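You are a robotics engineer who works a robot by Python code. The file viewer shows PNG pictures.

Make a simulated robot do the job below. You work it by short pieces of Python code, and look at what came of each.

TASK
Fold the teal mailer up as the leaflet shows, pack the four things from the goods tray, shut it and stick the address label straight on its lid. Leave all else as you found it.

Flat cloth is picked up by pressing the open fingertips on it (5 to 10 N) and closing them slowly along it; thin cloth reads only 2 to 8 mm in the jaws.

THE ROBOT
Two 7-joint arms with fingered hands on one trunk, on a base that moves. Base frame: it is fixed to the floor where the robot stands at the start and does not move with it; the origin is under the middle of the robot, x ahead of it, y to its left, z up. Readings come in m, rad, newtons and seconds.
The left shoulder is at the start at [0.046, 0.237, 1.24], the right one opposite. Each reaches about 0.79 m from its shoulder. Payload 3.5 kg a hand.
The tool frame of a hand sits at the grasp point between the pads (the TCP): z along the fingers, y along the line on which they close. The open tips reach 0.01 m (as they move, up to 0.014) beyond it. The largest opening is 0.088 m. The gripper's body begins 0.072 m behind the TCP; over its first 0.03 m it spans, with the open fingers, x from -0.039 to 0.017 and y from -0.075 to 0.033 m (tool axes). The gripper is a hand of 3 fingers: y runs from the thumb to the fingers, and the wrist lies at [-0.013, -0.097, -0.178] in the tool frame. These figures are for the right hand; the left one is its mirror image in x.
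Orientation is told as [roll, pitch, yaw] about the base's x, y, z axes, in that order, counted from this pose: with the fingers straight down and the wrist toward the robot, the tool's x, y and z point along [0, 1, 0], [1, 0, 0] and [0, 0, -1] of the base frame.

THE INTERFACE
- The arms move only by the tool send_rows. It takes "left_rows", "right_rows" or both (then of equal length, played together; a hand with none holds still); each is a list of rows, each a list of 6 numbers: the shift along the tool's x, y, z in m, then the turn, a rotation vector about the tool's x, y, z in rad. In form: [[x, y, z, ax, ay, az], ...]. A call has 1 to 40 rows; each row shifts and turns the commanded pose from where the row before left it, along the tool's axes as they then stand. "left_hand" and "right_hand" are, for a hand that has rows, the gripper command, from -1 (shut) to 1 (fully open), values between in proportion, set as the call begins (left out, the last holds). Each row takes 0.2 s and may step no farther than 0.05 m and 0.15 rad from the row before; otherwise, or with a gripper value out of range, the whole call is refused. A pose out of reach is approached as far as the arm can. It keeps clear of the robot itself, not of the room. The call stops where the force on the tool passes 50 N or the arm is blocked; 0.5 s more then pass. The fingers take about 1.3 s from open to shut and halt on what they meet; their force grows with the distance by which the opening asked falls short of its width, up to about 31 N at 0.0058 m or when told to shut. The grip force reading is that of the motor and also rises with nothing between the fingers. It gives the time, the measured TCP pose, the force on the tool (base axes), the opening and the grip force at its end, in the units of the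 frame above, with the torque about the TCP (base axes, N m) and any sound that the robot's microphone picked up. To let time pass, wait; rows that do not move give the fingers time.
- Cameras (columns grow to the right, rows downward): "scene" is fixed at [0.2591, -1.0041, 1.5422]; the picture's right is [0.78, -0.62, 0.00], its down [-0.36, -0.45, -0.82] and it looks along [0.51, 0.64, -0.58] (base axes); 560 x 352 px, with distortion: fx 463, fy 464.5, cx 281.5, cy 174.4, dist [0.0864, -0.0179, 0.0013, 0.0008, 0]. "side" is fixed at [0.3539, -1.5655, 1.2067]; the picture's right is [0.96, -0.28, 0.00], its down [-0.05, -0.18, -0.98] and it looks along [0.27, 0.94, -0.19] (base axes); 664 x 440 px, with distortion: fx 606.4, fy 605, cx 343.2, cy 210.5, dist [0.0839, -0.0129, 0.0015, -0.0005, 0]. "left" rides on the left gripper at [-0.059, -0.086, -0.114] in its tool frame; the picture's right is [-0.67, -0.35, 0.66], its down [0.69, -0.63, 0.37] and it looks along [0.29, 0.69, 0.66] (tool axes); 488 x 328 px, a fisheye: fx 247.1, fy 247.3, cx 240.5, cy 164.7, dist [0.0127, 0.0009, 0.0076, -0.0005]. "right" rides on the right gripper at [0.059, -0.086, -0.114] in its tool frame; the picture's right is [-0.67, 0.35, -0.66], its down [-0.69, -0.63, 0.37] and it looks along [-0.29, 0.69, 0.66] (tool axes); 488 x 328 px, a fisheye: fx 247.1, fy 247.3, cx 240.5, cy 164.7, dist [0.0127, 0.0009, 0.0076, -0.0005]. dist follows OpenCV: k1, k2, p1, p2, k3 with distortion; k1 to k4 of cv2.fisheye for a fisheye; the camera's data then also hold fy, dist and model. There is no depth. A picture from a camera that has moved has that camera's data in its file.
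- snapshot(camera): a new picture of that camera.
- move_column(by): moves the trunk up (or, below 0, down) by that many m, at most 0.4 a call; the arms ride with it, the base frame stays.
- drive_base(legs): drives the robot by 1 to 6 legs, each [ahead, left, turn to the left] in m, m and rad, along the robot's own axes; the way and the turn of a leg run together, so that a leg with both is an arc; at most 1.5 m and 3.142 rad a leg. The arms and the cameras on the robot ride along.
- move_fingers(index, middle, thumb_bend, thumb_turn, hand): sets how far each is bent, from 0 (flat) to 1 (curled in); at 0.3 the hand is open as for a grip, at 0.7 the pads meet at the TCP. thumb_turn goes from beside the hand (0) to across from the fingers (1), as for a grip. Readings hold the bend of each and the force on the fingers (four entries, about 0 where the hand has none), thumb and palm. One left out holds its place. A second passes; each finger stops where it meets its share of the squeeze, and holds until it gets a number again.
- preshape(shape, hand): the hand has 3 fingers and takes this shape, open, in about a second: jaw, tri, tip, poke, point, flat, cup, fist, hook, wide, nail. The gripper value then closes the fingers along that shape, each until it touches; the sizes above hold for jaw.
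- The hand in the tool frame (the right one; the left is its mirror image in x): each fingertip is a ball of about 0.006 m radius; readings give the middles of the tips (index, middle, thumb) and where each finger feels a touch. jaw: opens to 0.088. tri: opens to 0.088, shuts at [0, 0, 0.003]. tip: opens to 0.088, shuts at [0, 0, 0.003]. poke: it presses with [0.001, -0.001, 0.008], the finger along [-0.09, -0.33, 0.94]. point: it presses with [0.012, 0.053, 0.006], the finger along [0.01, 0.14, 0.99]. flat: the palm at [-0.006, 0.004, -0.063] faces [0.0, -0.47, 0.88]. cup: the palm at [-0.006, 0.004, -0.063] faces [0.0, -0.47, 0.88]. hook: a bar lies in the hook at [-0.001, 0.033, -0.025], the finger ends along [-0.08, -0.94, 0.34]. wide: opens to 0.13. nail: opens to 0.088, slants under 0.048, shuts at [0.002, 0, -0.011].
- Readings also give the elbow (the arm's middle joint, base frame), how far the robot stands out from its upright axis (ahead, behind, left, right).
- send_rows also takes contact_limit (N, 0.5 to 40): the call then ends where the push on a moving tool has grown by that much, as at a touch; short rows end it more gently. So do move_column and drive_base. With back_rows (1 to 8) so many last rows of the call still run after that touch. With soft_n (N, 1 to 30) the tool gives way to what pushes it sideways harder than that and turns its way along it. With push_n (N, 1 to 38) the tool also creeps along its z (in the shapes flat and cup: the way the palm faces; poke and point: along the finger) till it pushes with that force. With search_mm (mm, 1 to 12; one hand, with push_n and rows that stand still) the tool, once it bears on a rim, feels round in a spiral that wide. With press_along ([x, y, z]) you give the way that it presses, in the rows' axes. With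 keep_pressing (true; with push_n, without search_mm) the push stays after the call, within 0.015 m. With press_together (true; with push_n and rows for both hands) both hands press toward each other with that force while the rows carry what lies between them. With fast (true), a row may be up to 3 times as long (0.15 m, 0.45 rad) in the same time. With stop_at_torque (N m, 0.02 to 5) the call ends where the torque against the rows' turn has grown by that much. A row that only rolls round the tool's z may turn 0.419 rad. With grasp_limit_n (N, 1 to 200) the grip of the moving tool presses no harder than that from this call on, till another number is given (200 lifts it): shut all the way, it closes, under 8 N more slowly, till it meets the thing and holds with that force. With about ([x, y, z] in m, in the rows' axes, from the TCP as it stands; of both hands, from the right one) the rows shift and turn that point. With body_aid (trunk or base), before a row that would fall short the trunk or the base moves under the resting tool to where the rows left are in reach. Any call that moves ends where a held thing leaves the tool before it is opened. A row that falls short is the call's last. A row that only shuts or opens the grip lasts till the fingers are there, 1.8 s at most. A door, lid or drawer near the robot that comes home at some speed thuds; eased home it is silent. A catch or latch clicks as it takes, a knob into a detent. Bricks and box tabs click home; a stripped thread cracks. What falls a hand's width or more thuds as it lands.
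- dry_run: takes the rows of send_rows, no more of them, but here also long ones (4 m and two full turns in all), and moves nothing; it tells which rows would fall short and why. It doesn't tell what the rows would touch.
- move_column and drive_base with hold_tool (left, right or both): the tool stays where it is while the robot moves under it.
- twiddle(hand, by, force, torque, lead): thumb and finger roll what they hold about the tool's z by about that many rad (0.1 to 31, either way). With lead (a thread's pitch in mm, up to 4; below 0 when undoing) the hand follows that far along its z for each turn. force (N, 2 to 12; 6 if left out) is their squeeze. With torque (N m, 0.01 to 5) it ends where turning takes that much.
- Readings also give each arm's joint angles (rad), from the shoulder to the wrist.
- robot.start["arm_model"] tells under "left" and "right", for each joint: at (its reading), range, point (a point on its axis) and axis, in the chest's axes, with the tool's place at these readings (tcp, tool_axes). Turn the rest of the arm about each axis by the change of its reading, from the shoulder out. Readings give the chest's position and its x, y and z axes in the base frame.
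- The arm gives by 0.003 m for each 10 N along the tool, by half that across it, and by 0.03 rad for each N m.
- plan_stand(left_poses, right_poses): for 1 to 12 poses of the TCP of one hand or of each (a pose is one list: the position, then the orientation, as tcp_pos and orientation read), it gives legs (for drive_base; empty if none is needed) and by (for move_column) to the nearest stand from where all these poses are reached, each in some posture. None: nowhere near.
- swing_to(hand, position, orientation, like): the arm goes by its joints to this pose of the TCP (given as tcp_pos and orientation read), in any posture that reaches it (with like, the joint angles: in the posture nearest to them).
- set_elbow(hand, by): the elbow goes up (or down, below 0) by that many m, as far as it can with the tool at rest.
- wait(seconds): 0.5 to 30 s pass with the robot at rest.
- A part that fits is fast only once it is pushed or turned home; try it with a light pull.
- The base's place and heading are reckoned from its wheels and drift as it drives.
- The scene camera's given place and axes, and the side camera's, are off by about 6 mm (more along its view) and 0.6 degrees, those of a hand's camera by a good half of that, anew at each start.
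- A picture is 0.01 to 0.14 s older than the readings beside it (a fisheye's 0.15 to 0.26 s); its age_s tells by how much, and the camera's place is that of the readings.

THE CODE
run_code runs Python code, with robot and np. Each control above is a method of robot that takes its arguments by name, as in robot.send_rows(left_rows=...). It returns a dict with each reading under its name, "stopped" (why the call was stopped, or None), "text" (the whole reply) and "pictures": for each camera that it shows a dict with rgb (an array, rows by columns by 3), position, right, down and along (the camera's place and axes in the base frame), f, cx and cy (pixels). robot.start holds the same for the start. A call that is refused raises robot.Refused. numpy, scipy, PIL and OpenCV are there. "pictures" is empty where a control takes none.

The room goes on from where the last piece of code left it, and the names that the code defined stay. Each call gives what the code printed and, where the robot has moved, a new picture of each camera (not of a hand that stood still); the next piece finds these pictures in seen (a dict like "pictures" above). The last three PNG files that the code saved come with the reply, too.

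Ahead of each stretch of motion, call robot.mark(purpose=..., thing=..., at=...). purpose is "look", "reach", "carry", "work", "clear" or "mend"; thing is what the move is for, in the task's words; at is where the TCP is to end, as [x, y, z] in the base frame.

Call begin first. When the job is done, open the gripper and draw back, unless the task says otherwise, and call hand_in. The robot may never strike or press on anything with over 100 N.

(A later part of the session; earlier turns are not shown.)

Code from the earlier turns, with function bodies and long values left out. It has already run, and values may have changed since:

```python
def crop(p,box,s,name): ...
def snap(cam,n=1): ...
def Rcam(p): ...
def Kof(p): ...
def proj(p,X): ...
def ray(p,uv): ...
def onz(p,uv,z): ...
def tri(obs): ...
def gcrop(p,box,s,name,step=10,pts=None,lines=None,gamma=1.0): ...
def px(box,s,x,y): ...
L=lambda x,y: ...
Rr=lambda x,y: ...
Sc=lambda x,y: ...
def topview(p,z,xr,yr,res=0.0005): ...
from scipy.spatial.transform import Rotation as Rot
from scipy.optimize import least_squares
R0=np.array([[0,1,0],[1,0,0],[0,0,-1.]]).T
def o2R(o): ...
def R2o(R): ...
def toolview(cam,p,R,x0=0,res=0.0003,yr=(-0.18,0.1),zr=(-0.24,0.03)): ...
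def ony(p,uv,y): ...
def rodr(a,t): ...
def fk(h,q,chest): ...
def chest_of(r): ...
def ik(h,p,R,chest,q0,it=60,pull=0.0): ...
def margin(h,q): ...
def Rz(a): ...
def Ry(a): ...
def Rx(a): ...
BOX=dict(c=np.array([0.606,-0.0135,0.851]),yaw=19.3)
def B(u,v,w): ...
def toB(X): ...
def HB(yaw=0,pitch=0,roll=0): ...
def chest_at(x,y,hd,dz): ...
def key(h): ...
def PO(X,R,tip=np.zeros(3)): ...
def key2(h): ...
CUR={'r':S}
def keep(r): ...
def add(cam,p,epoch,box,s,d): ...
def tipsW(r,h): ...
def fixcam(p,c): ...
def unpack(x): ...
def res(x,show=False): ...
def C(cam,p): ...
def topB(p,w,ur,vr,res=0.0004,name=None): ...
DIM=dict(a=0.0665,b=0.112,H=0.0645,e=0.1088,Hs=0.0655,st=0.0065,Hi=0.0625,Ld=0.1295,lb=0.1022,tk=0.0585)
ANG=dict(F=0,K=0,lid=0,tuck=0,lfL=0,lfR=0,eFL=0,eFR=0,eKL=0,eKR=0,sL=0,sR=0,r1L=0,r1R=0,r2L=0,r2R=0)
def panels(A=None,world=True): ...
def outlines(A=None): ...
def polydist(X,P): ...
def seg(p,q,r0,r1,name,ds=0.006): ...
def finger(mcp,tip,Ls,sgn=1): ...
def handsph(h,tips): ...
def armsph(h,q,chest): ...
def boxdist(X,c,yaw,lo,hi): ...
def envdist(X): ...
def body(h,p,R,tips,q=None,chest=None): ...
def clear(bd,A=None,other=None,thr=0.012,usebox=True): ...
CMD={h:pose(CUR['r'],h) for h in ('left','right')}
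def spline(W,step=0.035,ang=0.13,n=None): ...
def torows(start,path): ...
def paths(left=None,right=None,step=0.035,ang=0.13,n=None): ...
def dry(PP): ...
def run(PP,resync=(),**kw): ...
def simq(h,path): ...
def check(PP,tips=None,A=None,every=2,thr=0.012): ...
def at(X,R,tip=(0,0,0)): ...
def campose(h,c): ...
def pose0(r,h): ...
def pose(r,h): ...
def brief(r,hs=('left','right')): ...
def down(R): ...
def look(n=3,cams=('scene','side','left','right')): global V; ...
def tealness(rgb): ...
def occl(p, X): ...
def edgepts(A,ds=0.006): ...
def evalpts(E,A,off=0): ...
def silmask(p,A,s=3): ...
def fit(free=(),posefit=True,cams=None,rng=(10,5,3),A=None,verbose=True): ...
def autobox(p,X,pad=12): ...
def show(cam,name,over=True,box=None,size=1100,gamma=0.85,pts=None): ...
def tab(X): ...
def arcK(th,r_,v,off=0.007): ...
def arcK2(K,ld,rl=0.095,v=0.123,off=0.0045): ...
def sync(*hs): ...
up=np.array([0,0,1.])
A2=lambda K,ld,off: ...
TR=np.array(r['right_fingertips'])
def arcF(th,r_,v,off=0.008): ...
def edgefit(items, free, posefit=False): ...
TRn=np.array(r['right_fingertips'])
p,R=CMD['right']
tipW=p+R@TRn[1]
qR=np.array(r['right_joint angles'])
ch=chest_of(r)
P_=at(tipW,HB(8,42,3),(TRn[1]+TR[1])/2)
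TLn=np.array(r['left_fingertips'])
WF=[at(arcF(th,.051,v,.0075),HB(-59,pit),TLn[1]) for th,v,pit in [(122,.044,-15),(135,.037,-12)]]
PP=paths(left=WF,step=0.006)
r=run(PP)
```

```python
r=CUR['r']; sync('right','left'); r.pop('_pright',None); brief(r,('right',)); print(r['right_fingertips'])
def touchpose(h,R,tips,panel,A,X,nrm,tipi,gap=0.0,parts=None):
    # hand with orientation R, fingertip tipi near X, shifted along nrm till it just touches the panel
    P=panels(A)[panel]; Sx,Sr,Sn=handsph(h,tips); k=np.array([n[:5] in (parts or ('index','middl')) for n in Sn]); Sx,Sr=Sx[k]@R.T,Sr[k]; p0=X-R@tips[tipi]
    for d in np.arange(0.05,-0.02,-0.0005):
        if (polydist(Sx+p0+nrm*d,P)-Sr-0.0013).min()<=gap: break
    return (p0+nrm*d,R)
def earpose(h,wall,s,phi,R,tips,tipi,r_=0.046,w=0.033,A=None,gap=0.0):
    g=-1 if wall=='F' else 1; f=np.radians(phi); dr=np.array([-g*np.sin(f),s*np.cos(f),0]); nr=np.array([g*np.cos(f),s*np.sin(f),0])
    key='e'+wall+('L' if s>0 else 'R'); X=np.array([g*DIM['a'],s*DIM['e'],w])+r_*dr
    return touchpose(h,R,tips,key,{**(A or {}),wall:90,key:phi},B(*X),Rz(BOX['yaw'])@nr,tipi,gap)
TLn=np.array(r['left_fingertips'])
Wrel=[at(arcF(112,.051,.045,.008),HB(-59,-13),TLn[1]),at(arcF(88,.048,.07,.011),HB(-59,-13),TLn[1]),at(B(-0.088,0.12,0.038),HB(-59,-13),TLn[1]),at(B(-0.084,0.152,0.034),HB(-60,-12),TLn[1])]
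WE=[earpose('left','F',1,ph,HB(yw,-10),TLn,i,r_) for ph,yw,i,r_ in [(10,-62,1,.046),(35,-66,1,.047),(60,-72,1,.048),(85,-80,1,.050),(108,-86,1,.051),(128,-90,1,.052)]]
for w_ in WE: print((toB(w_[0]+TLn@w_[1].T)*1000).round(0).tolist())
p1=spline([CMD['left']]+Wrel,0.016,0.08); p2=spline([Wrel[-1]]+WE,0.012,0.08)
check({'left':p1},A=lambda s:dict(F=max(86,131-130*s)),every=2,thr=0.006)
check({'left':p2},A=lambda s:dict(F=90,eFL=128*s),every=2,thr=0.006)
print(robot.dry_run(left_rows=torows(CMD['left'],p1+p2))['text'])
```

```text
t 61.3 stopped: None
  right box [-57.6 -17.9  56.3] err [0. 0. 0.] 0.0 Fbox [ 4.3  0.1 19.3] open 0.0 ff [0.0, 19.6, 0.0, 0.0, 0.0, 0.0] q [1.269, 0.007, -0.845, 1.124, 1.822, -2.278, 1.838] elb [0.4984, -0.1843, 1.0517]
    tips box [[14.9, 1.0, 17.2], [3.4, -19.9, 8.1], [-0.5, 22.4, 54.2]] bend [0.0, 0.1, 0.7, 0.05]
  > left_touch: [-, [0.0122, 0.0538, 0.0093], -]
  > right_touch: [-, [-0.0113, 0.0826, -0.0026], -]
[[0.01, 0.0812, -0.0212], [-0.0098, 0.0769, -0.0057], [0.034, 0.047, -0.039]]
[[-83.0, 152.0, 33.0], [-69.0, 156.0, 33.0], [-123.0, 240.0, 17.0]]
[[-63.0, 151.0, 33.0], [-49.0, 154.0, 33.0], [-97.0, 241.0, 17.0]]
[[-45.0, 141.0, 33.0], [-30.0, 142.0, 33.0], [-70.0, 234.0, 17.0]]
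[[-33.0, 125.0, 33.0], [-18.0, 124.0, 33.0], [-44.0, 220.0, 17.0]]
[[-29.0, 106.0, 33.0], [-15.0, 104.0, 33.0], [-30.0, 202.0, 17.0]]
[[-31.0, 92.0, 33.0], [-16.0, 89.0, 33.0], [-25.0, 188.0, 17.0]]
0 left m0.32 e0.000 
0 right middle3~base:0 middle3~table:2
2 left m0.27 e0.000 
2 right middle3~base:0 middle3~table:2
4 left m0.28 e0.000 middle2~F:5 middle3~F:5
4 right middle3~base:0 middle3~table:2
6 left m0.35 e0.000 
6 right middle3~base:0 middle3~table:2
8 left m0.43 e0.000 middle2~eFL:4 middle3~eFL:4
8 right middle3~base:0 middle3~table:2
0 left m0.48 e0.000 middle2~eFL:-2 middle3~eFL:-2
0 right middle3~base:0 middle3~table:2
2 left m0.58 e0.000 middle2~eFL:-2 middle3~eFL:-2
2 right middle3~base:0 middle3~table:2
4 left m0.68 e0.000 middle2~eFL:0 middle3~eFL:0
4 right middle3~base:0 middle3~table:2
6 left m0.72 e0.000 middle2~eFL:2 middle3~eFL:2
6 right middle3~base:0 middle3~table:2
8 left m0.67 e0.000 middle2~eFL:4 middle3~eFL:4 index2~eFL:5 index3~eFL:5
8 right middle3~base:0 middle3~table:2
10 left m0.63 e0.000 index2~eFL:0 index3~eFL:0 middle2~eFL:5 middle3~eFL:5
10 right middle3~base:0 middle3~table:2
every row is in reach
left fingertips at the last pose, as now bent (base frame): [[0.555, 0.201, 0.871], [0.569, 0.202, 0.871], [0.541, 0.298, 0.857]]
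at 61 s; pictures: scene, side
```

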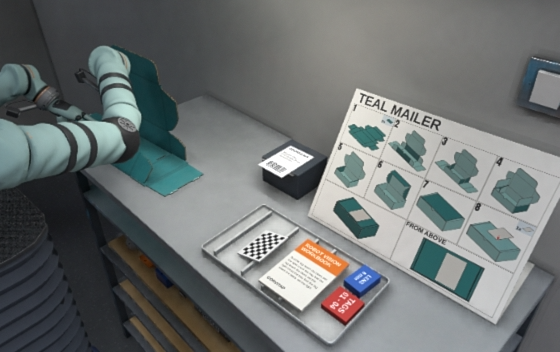

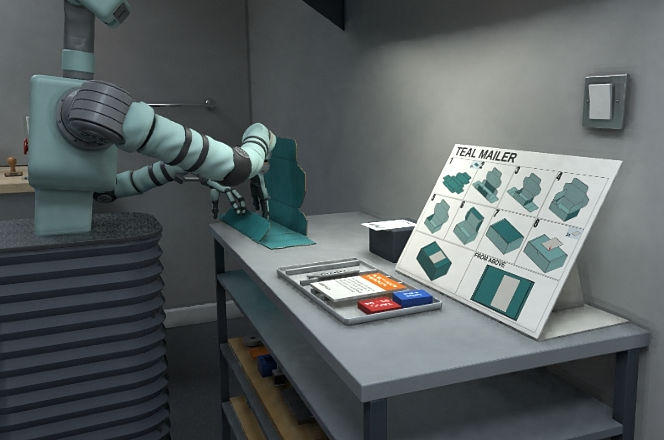

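```python
robot.mark(purpose='reach',thing='teal mailer front left ear',at=list(Wrel[-1][0]))
r=run({'left':p1}); print(r['right_force'],r['right_fingertips'])
look(); ANG.update(F=86); fit(free=('F','K'),rng=(8,5,3)); show('right','a.png',box=(0,0,400,328)); show('left','b.png',box=(100,0,488,328))
```

```text
t 63.6 stopped: None
  left box [-116.2  192.2   26.9] err [0.3 1.  0.2] 0.8 Fbox [ 0.2  0.9 -0.1] open 0.0864 ff [0.0, 0.0, 0.1, 0.1, 0.1, 0.0] q [-0.157, 0.885, 0.192, 2.089, 1.929, -1.377, -0.431] elb [0.0896, 0.3979, 0.984]
    tips box [[-97.8, 148.7, 33.5], [-83.1, 154.7, 34.0], [-140.8, 234.5, 15.8]] bend [0.31, 0.3, 0.29, 0.97]
  > right_touch: [-, [-0.0104, 0.1027, -0.0287], -]
[-4.7, -1.2, 10.5] [[0.01, 0.0812, -0.0212], [-0.0073, 0.0968, -0.0284], [0.034, 0.047, -0.039]]
fit [0.6048 0.1179 0.8407] 10.47 {'F': (np.float64(84.2), np.float64(0.6)), 'K': (np.float64(85.9), np.float64(0.1))} n [('scene', 174), ('side', 315), ('left', 169), ('right', 24)] rms 0.49
a.png right (0, 0, 400, 328) 2.75
b.png left (100, 0, 488, 328) 2.835
at 64 s; pictures: scene, left, side, a.png, b.png
```

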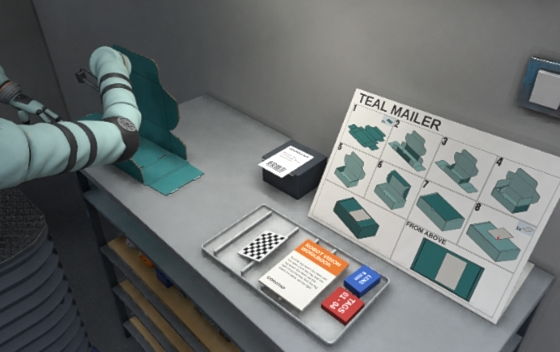

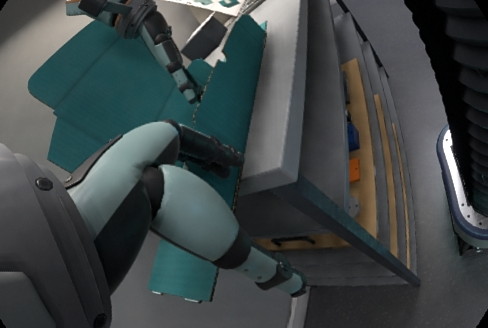

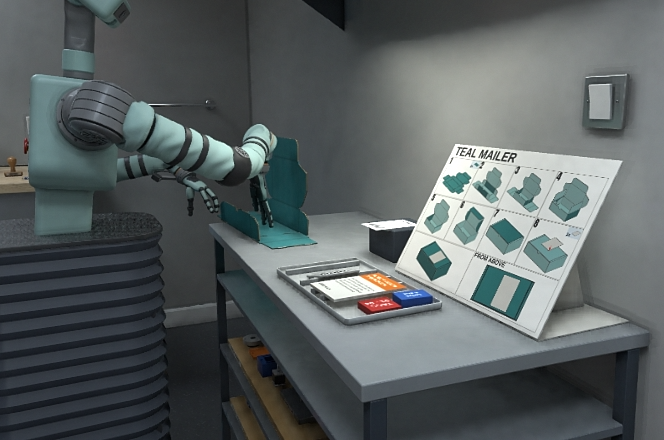

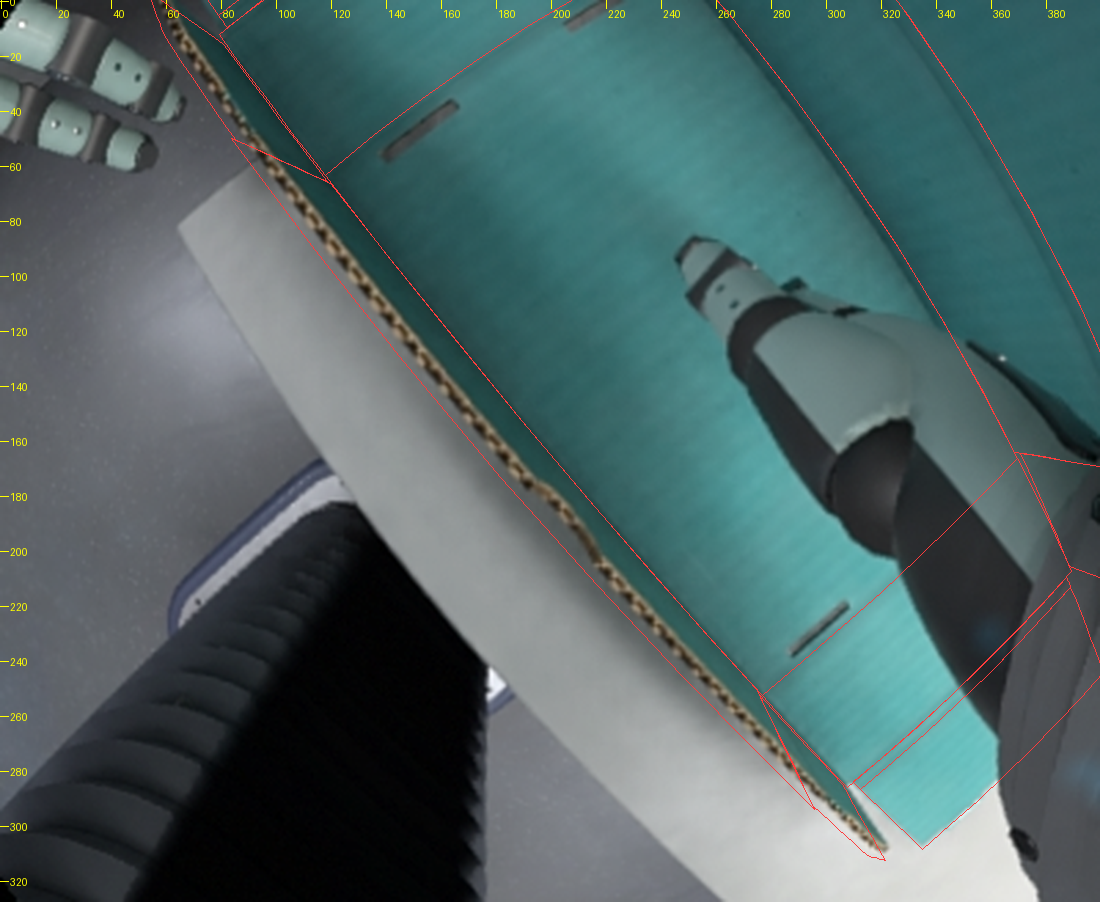

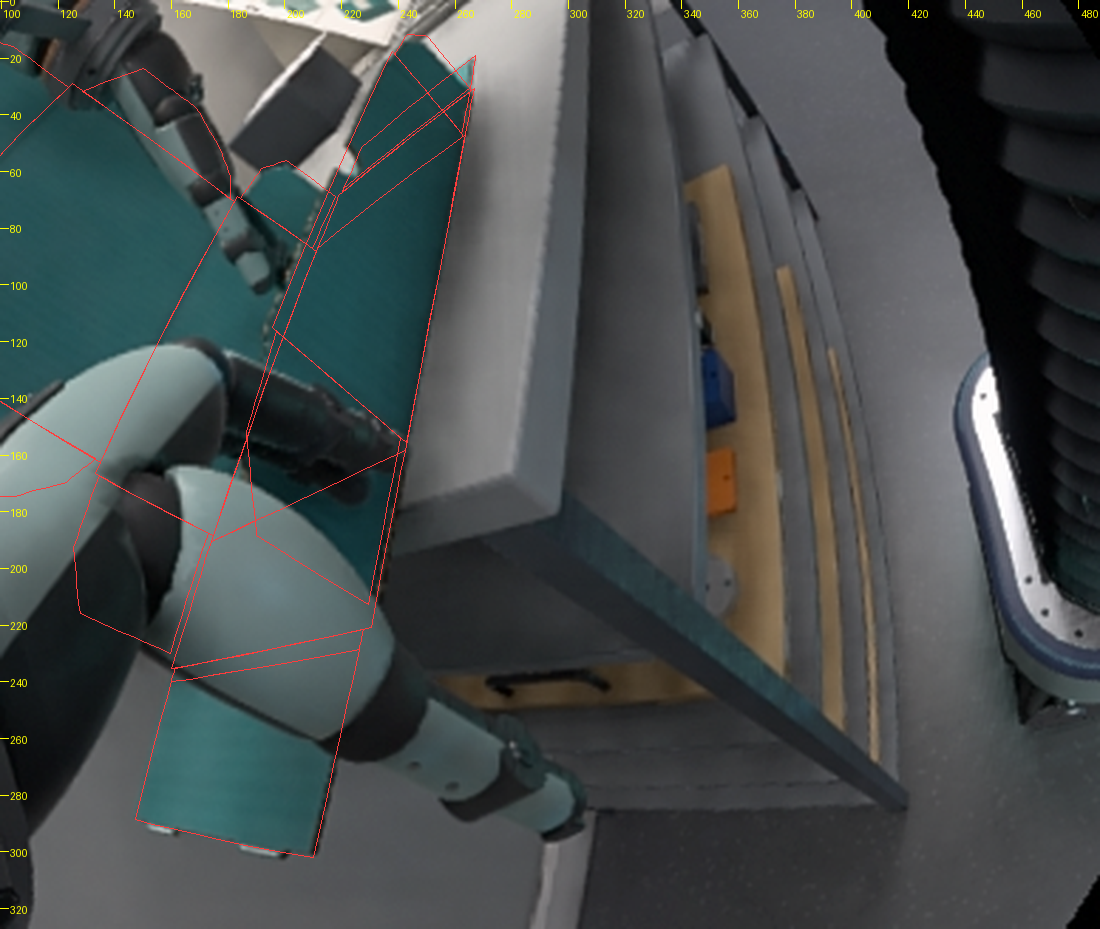

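```python
edgefit([('right','F',1,[px((0,0),2.75,*a) for a in [(290,195),(420,355),(650,625),(740,715)]])],['F'])
sync('right'); p,R=CMD['right']; r=CUR['r']; tipW=p+R@np.array(r['right_fingertips'][1]); print(toB(tipW))
Rh=HB(18,20,-16); print((TR@Rh.T)[:,2]-(Rh@TR[1])[2])
tgt=B(0.022,-0.022,0.013)
Wr=[at(toB(tipW)*0+tipW+up*0.006,HB(11,37,-1),np.array(r['right_fingertips'][1])),at(tgt+up*0.005,HB(16,25,-11),TR[1]),at(tgt,Rh,TR[1])]
PP=paths(right=Wr,step=0.02,ang=0.09); check(PP,tips={'right':TR},every=2)
print(robot.dry_run(right_rows=torows(CMD['right'],PP['right']))['text'], Wr[-1][0]+Rh@TR[1])
```

```text
{'F': np.float64(87.0)} [-0.6  0.5 -0.6  0.7]
[ 0.02505638 -0.01601935  0.00662279]
[1.73154381e-03 3.46944695e-18 2.34350335e-02]
0 left middle2~eFL:9 middle3~eFL:9
0 right m0.45 e0.000 middle3~base:-2 middle3~table:0 index3~base:7 index3~table:9
2 left middle2~eFL:9 middle3~eFL:9
2 right m0.51 e0.000 middle3~base:3 middle3~table:5 index3~base:10
4 left middle2~eFL:9 middle3~eFL:9
4 right m0.55 e0.000 middle3~base:9 middle3~table:11
6 left middle2~eFL:9 middle3~eFL:9
6 right m0.57 e0.000 thumb1~F:4 middle3~base:5 index3~base:7 middle3~table:7 thumb2~F:8 index3~table:9
every row is in reach
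right fingertips at the last pose, as now bent (base frame): [[0.612, 0.112, 0.85], [0.637, 0.108, 0.855], [0.575, 0.123, 0.873]] [0.63039141 0.10022735 0.85369609]
at 64 s; pictures: scene, side
```

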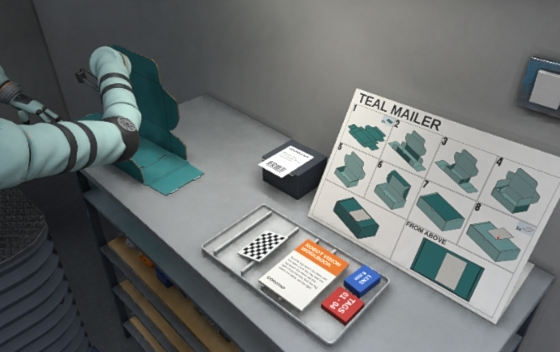

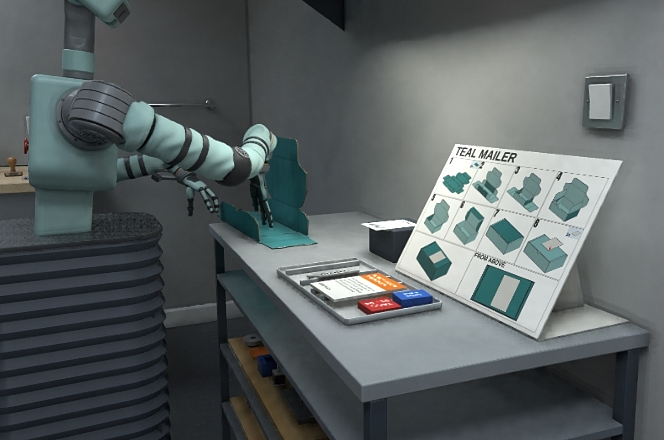

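```python
Rh=HB(18,25,-18); tgt=B(0.03,-0.022,0.017)
Wr=[at(tipW+up*0.011,HB(11,38,-1),np.array(r['right_fingertips'][1])),at(tgt+up*0.005,HB(16,29,-12),TR[1]),at(tgt,Rh,TR[1])]
PP=paths(right=Wr,step=0.03,ang=0.12)
robot.mark(purpose='mend',thing='teal mailer',at=list(Wr[-1][0]))
r=run(PP,resync=('right',))
p,R=CMD['right']; r=run({'right':[(p,R)]*3},resync=('right',),push_n=11,keep_pressing=True,press_along=down(R))
look(); fit(free=(),rng=(6,3)); print(r['right_fingertips'])
sync('left'); TLn=np.array(r['left_fingertips'])
WE=[earpose('left','F',1,ph,HB(yw,-10),TLn,i,r_) for ph,yw,i,r_ in [(10,-62,1,.046),(35,-66,1,.047),(60,-72,1,.048),(85,-80,1,.050),(108,-86,1,.051),(129,-90,1,.052)]]
p2=spline([CMD['left']]+WE,0.012,0.08)
robot.mark(purpose='work',thing='teal mailer front left ear',at=list(WE[-1][0]))
r=run({'left':p2}); print(r['right_force'],r['right_fingertips'])
look(); ANG.update(eFL=126,F=89); fit(free=(),rng=(6,3)); show('right','a.png',box=(0,0,400,328)); show('left','b.png',box=(100,0,488,328))
```

```text
t 65.1 stopped: None
  right box [-56.5 -48.7  35.1] err [0. 0. 0.] 0.0 Fbox [ 0.2 -1.1  0. ] open 0.0 ff [0.0, 0.0, 0.1, 0.0, 0.0, 0.0] q [1.269, 0.063, -1.089, 1.375, 1.578, -2.293, 1.686] elb [0.4994, -0.1949, 1.0496]
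    tips box [[15.1, -8.5, 15.1], [28.5, -24.8, 13.5], [-19.0, 10.2, 38.7]] bend [0.0, 0.0, 0.7, 0.0]
t 66.2 stopped: None
  right box [-56.9 -46.6  28.4] err [0. 0. 0.] 0.0 Fbox [-3.6 -0.4  6.2] open 0.0 ff [0.0, 6.4, 0.0, 0.1, 0.1, 0.0] q [1.255, 0.058, -1.094, 1.367, 1.534, -2.262, 1.665] elb [0.4966, -0.1922, 1.0458]
    tips box [[14.8, -6.2, 9.2], [28.5, -23.4, 7.1], [-19.5, 12.3, 32.5]] bend [0.0, 0.0, 0.7, 0.0]
  > right_touch: [-, [-0.0081, 0.0939, -0.0135], -]
fit [0.6058 0.1166 0.8407] 10.69 {} n [('scene', 184), ('side', 338), ('left', 176), ('right', 114)] rms 0.63
[[0.01, 0.0812, -0.0212], [-0.0101, 0.089, -0.0162], [0.034, 0.047, -0.039]]
t 68.9 stopped: None
  left box [-25.2 137.9  23.8] err [-0.1 -0.6 -3.3] 0.4 Fbox [0.3 1.4 1.1] open 0.087 ff [1.2, 0.0, 0.0, 0.1, 0.0, 0.1] q [0.466, 0.866, -0.218, 1.604, 2.22, -1.744, -0.656] elb [0.2617, 0.3982, 0.9896]
    tips box [[-29.9, 91.8, 29.2], [-15.6, 88.7, 29.6], [-25.1, 187.2, 14.1]] bend [0.32, 0.3, 0.29, 0.97]
  > left_touch: [[-0.0077, 0.0535, 0.0054], -, -]
  > right_touch: [[0.0108, 0.0818, -0.0161], [-0.0073, 0.0955, -0.0166], -]
[2.0, -1.4, 11.8] [[0.0096, 0.0791, -0.0196], [-0.0096, 0.0902, -0.0169], [0.034, 0.047, -0.039]]
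fit [0.6083 0.1166 0.8407] 9.53 {} n [('scene', 168), ('side', 270), ('left', 109), ('right', 111)] rms 0.61
a.png right (0, 0, 400, 328) 2.75
b.png left (100, 0, 488, 328) 2.835
at 69 s; pictures: scene, right, left, side, a.png, b.png
```

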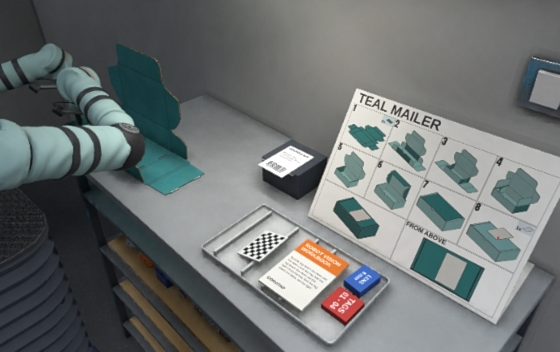

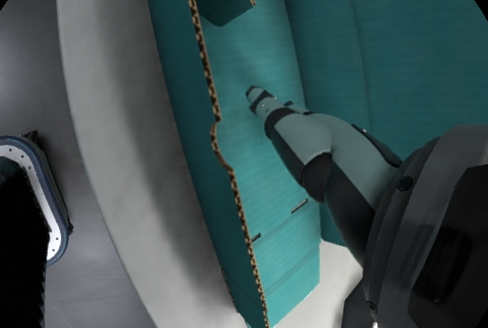

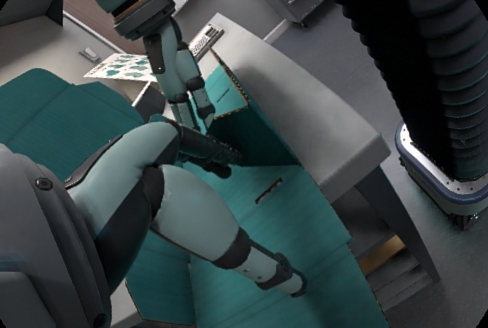

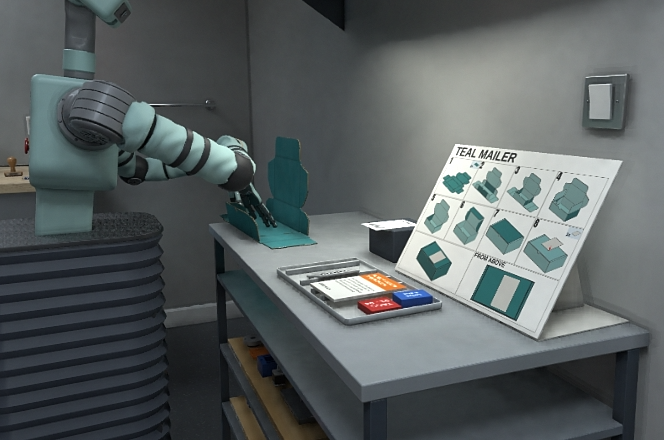

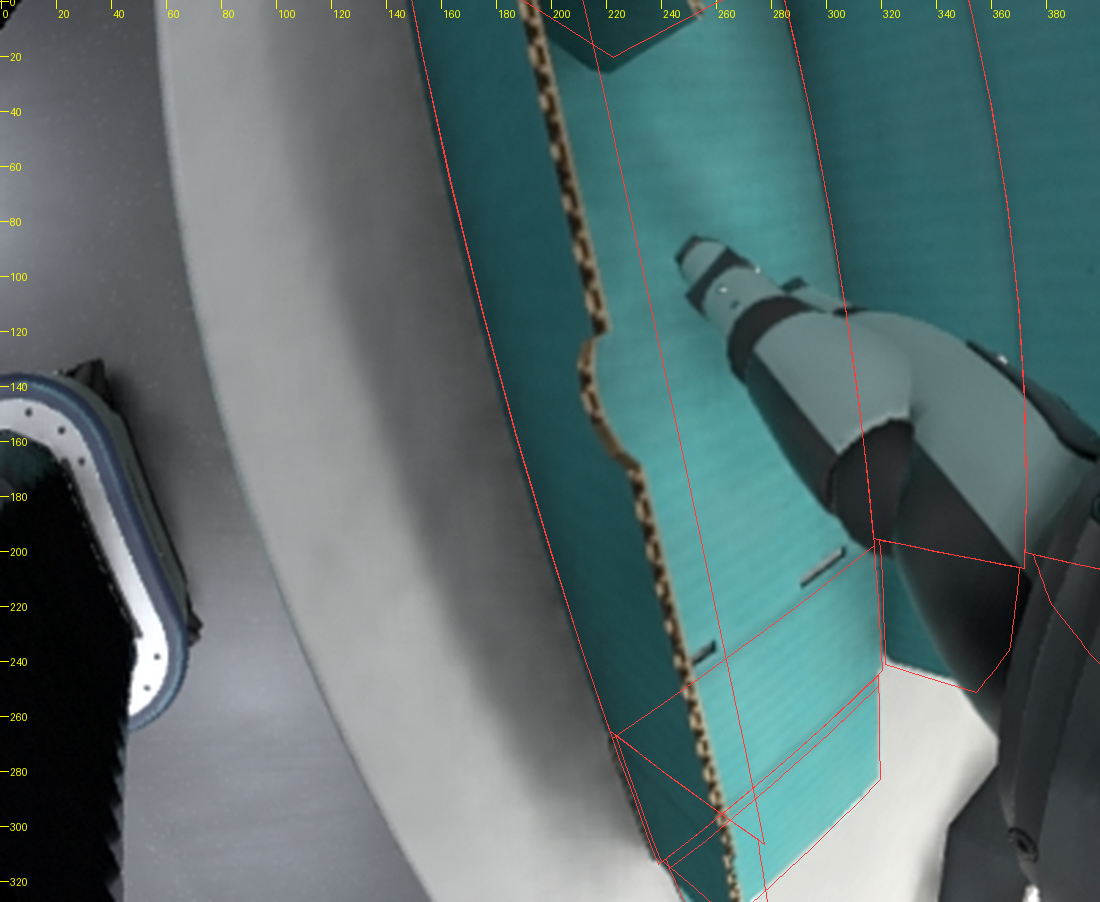

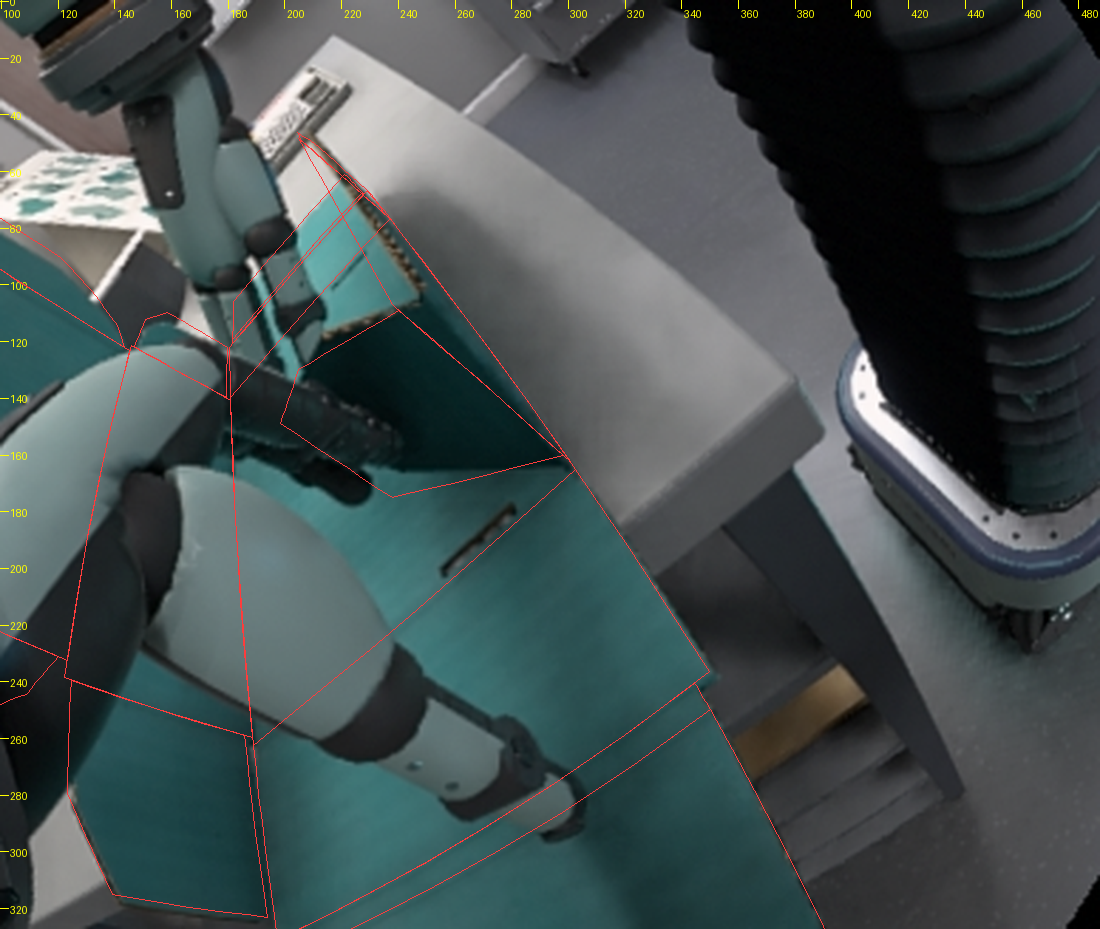

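```python
sync('left'); TLn=np.array(r['left_fingertips']); ANG.update(eFL=83,F=87,K=87)
Wg=[at(B(-0.012,0.125,0.034),HB(-88,-7),TLn[1]),at(B(0.03,0.185,0.036),HB(-84,-5),TLn[1]),at(B(0.08,0.196,0.036),HB(-82,-5),TLn[1]),at(B(0.104,0.18,0.035),HB(-82,-5),TLn[1]),at(B(0.102,0.158,0.034),HB(-82,-5),TLn[1])]
WK=[earpose('left','K',1,ph,HB(yw,-6),TLn,i,r_,w=0.034) for ph,yw,i,r_ in [(12,-82,0,.046),(35,-82,0,.046),(60,-82,0,.045),(85,-80,1,.038),(108,-76,1,.038),(129,-72,1,.039)]]
for w_ in WK: print((toB(w_[0]+TLn@w_[1].T)*1000).round(0).tolist())
p1=spline([CMD['left']]+Wg,0.025,0.08); p2=spline([Wg[-1]]+WK,0.012,0.08)
def check(PP,tips=None,A=None,every=2,thr=0.012,skip=True):
    r=CUR['r']; ch=chest_of(r); tips={**{h:r[h+'_fingertips'] for h in ('left','right')},**(tips or {})}; Q={h:simq(h,PP[h]) for h in PP}; n=len(next(iter(PP.values())))
    for i in sorted(set(list(range(0,n,every))+[n-1])):
        bd={h:body(h,*(PP[h][i] if h in PP else CMD[h]),tips[h],Q[h][i][0] if h in PP else np.array(r[h+'_joint angles']),ch) for h in ('left','right')}
        Ai=A(i/max(1,n-1)) if callable(A) else A
        for h in bd:
            c=clear(bd[h],Ai,bd['left' if h=='right' else 'right'],thr)
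            if h in PP: print(i,h,'m%.2f e%.3f'%(margin(h,Q[h][i][0]),Q[h][i][1]),c)
            else:
                c=' '.join(x for x in c.split() if '~base' not in x and '~table' not in x)
                if c: print(i,' (still)',h,c)
check({'left':p1},every=2,thr=0.008)
check({'left':p2},A=lambda s:dict(K=90,eKL=128*s),every=2,thr=0.008)
print(robot.dry_run(left_rows=torows(CMD['left'],p1+p2))['text'])
```

```text
[[67.0, 156.0, 34.0], [82.0, 155.0, 34.0], [58.0, 252.0, 25.0]]
[[48.0, 152.0, 34.0], [63.0, 151.0, 34.0], [40.0, 248.0, 25.0]]
[[33.0, 140.0, 34.0], [47.0, 139.0, 34.0], [24.0, 236.0, 25.0]]
[[15.0, 125.0, 34.0], [30.0, 125.0, 34.0], [3.0, 221.0, 25.0]]
[[12.0, 109.0, 34.0], [26.0, 109.0, 34.0], [-7.0, 203.0, 25.0]]
[[14.0, 92.0, 34.0], [28.0, 94.0, 34.0], [-11.0, 185.0, 25.0]]
0 left m0.62 e0.000 index2~eFL:-7 index3~eFL:-7 middle3~eFL:-3 middle2~eFL:-1 index1~eFL:1 middle1~eFL:8
2 left m0.59 e0.000 
4 left m0.59 e0.000 
6 left m0.65 e0.000 
8 left m0.73 e0.000 
0 left m0.69 e0.000 index2~eKL:-1 index3~eKL:0 index1~eKL:8
2 left m0.68 e0.000 index2~eKL:-2 index3~eKL:-1
4 left m0.69 e0.000 index2~eKL:-2 index3~eKL:-2 middle2~eKL:4 middle3~eKL:4
6 left m0.74 e0.000 middle2~eKL:1 middle3~eKL:1 index2~eKL:3 index3~eKL:3
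8 left m0.85 e0.000 middle2~eKL:0 middle3~eKL:0
9 left m0.87 e0.000 middle2~eKL:-1 middle3~eKL:-1 middle1~eKL:8
every row is in reach
left fingertips at the last pose, as now bent (base frame): [[0.609, 0.206, 0.876], [0.622, 0.214, 0.875], [0.566, 0.299, 0.866]]
at 69 s; pictures: scene, side
```

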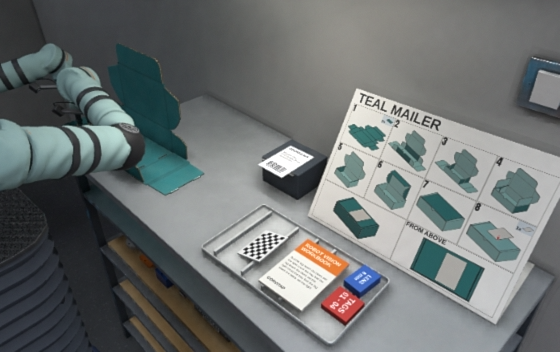

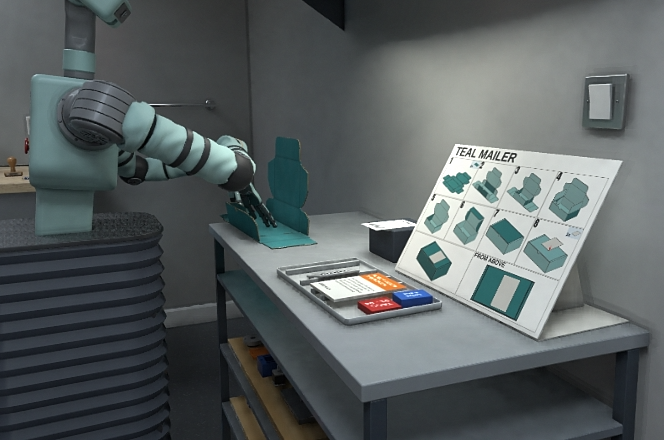

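```python
robot.mark(purpose='work',thing='teal mailer back left ear',at=list(WK[-1][0]))
r=run({'left':p1+p2}); print(r['right_force'],r['right_fingertips'])
look(); ANG.update(eKL=126,eFL=84,F=87,K=86); fit(free=('K',),rng=(6,3)); show('right','a.png',box=(0,0,400,328)); show('left','b.png',box=(100,0,488,328))
```

```text
t 73.8 stopped: None
  left box [  4.7 135.8  32.6] err [ 0.9 -2.3  1. ] 0.2 Fbox [0.  0.1 0.4] open 0.0871 ff [0.1, 1.2, 0.0, 0.0, 0.0, 0.0] q [0.487, 0.862, -0.22, 1.649, 1.958, -1.555, -0.433] elb [0.264, 0.3935, 0.9962]
    tips box [[14.5, 88.1, 34.6], [28.1, 91.9, 35.1], [-10.5, 183.2, 26.3]] bend [0.3, 0.31, 0.29, 0.97]
  > left_touch: [-, [0.0113, 0.0611, -0.0087], -]
  > right_touch: [-, [-0.0056, 0.0938, -0.0148], -]
[2.0, -0.7, 11.1] [[0.0103, 0.0812, -0.0204], [-0.0093, 0.089, -0.0161], [0.034, 0.047, -0.039]]
fit [0.6058 0.1172 0.8407] 9.89 {'K': (np.float64(83.4), np.float64(0.1))} n [('scene', 191), ('side', 302), ('left', 168), ('right', 116)] rms 0.57
a.png right (0, 0, 400, 328) 2.75
b.png left (100, 0, 488, 328) 2.835
at 74 s; pictures: scene, left, side, a.png, b.png
```

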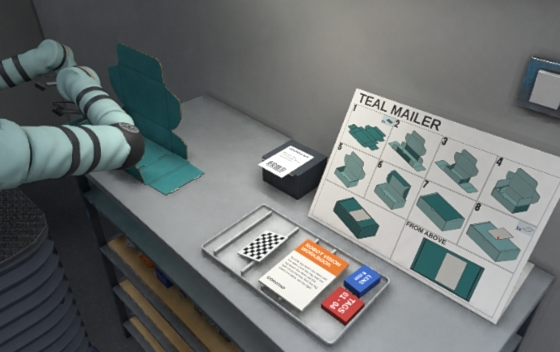

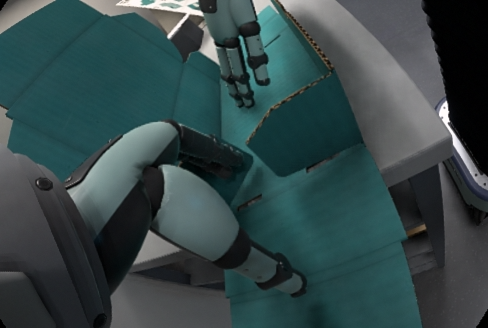

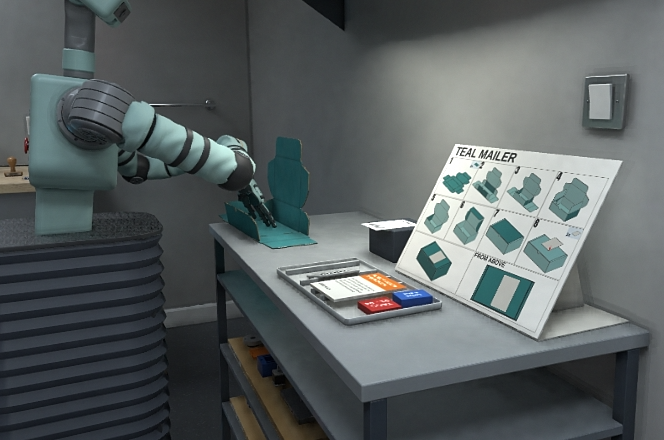

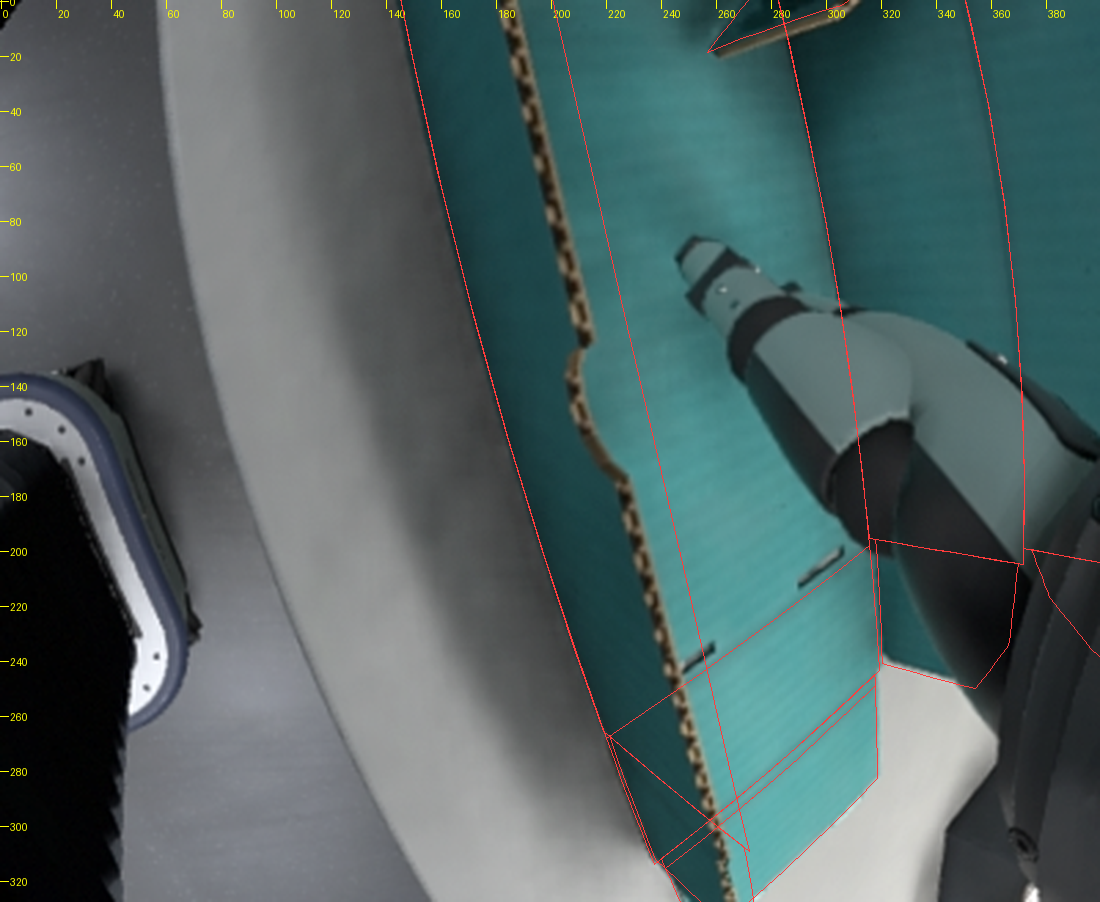

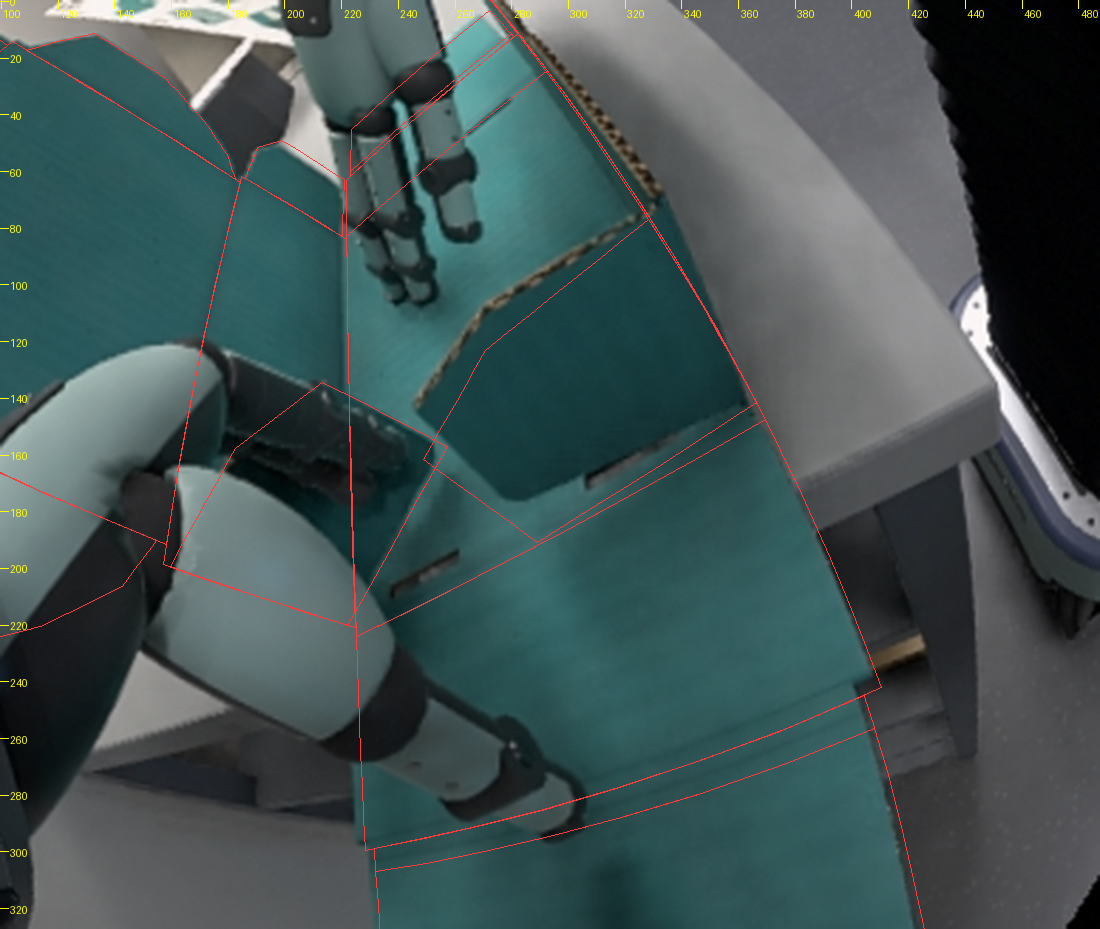

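```python
pr=lambda *a:[px((0,0),2.75,*x) for x in a]; plf=lambda *a:[px((100,0),2.835,*x) for x in a]
edgefit([('right','F',1,pr((520,60),(570,265),(650,590),(720,840))),('left','F',1,plf((560,65),(630,150))),('left','eFL',1,plf((620,228),(520,282))),('left','eFL',2,plf((470,328),(430,385))),('left','eFL',3,plf((440,432),(490,485))),('left','eFL',4,plf((560,488),(700,423)))],['F','eFL'])
def ptfit(items,free):
    A=dict(ANG)
    def f(x):
        for i,k in enumerate(free): A[k]=ANG[k]+x[i]
        PN=panels(A); return np.r_[np.concatenate([proj(V[c],PN[k][i])[0]-uv for c,k,i,uv in items]),x*0.01]
    s_=least_squares(f,np.zeros(len(free))); e=f(s_.x); ANG.update(A); print({k:round(A[k],1) for k in free},e[:-len(free)].round(1))
ptfit([('right','eKL',3,pr((716,55))[0])],['eKL'])
```

```text
{'F': np.float64(81.4), 'eFL': np.float64(92.1)} [-2.  -1.1 -1.4 -0.2  3.5  3.5  2.1  2.8  2.2  0.8  2.2  2.9  0.7 -1.2]
{'eKL': np.float64(122.3)} [ 43.1 -23. ]
at 74 s; pictures: none, as the robot has not moved
```

```python
sync('left'); ANG.update(eKL=91,eFL=93,F=82,K=85); TLn=np.array(CUR['r']['left_fingertips'])
def flappt(sn,A,rho,u):
    P=panels(A)['r2'+sn]; m0=(P[0]+P[1])/2; m1=(P[2]+P[3])/2; dr=(m1-m0)/np.linalg.norm(m1-m0); ux=Rz(BOX['yaw'])@np.array([1.,0,0]); s=1 if sn=='L' else -1
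    nr=np.cross(dr,ux)*s; return m0+dr*rho+ux*u,nr
def sideA(sn,s_,r1,r2): return {'s'+sn:s_,'r1'+sn:r1,'r2'+sn:r2}
def flappose(h,sn,s_,r1,r2,rho,u,R,tips,gap=0):
    A=sideA(sn,s_,r1,r2); X,nr=flappt(sn,A,rho,u); return touchpose(h,R,tips,'r2'+sn,A,X,nr,1,gap)
print(flappt('L',sideA('L',0,0,0),0.045,0)[1])
ST=[(0,0,0,.046,-.028,-50,-55),(12,8,7,.045,-.026,-54,-53),(32,10,9,.045,-.02,-60,-49),(54,11,10,.045,-.012,-68,-44),(75,12,10,.045,-.004,-76,-39),(91,13,11,.045,.002,-82,-35),(92,30,24,.045,.006,-87,-31),(92,42,33,.045,.007,-90,-29),(92,52,40,.044,.007,-90,-27)]
WS=[flappose('left','L',*s[:5],HB(s[5],s[6]),TLn) for s in ST]
ch=chest_of(CUR['r']); q=np.array(CUR['r']['left_joint angles']); bdR=body('right',*pose(CUR['r'],'right'),CUR['r']['right_fingertips'],np.array(CUR['r']['right_joint angles']),ch)
for s,w_ in zip(ST,WS):
    q,e=ik('left',*w_,ch,q,pull=0.1); A=sideA('L',*s[:3])
    print(s[:3],'m%.2f e%.3f'%(margin('left',q),e),(toB(w_[0]+TLn@w_[1].T)*1000).round(0).tolist(),clear(body('left',*w_,TLn,q,ch),A,bdR,0.01),'|',[x for x in clear(bdR,A,thr=0.015).split() if 'L:' in x])
```

```text
[ 0.  0. -1.]
(0, 0, 0) m0.33 e0.000 [[-39.0, 221.0, -31.0], [-28.0, 230.0, -30.0], [-72.0, 269.0, -110.0]] middle1~r2L:0 middle2~r2L:0 index1~r2L:3 index2~r2L:3 middle3~r2L:9 | []
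(12, 8, 7) m0.38 e0.000 [[-37.0, 222.0, 20.0], [-26.0, 231.0, 21.0], [-69.0, 275.0, -58.0]] index2~r2L:0 middle2~r2L:0 index1~r2L:1 index3~r2L:1 middle3~r2L:1 middle1~r2L:9 | []
(32, 10, 9) m0.40 e0.000 [[-32.0, 205.0, 65.0], [-20.0, 212.0, 66.0], [-61.0, 265.0, -8.0]] index2~r2L:0 index3~r2L:0 middle2~r2L:2 middle3~r2L:2 index1~r2L:9 | []
(54, 11, 10) m0.40 e0.000 [[-25.0, 171.0, 100.0], [-12.0, 176.0, 100.0], [-47.0, 240.0, 33.0]] index3~r2L:0 index2~r2L:4 middle3~r2L:4 middle2~r2L:5 | []
(75, 12, 10) m0.40 e0.000 [[-18.0, 131.0, 116.0], [-4.0, 134.0, 117.0], [-31.0, 207.0, 55.0]] index3~r2L:0 middle3~r2L:3 middle2~r2L:8 index2~r2L:9 | []
(91, 13, 11) m0.42 e0.000 [[-12.0, 97.0, 117.0], [2.0, 98.0, 117.0], [-18.0, 179.0, 62.0]] index3~r2L:0 middle3~r2L:2 | []
(92, 30, 24) m0.44 e0.000 [[-8.0, 73.0, 103.0], [6.0, 73.0, 104.0], [-7.0, 159.0, 54.0]] index3~r2L:0 middle3~r2L:1 | []
(92, 42, 33) m0.45 e0.000 [[-7.0, 63.0, 88.0], [7.0, 63.0, 89.0], [-2.0, 151.0, 42.0]] index3~r2L:0 middle3~r2L:0 | []
(92, 52, 40) m0.49 e0.000 [[-7.0, 60.0, 75.0], [7.0, 60.0, 75.0], [-2.0, 149.0, 31.0]] index3~r2L:0 middle3~r2L:1 | []
at 74 s; pictures: none, as the robot has not moved
```

```python
tm=TLn[1]
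Wg=[at(B(0.018,0.135,0.04),HB(-70,-8),tm),at(B(-0.01,0.2,0.055),HB(-62,-20),tm),at(B(-0.04,0.262,0.045),HB(-52,-38),tm),at(B(-0.05,0.274,0.0),HB(-48,-52),tm),at(B(-0.045,0.262,-0.03),HB(-48,-55),tm),(WS[0][0]-up*0.002,WS[0][1])]
p1=spline([CMD['left']]+Wg,0.028,0.11); p2=spline([Wg[-1]]+WS[1:6],0.018,0.08)
check({'left':p1},every=1,thr=0.01)
print(len(p1),len(p2),robot.dry_run(left_rows=torows(CMD['left'],p1+p2))['text'])
```

```text
0 left m0.86 e0.000 index2~eKL:-4 index3~eKL:-4 middle2~eKL:-4 middle3~eKL:-4 middle1~eKL:9
1 left m0.81 e0.000 
2 left m0.75 e0.000 
3 left m0.68 e0.000 
4 left m0.62 e0.000 
5 left m0.56 e0.000 
6 left m0.51 e0.000 
7 left m0.47 e0.000 
8 left m0.41 e0.000 
9 left m0.35 e0.000 
10 left m0.33 e0.000 
11 left m0.36 e0.000 
12 left m0.43 e0.000 middle1~r2L:1 middle2~r2L:1 index1~r2L:5 index2~r2L:5
13 13 every row is in reach
left fingertips at the last pose, as now bent (base frame): [[0.577, 0.213, 0.958], [0.591, 0.216, 0.957], [0.556, 0.293, 0.901]]
at 74 s; pictures: scene, side
```

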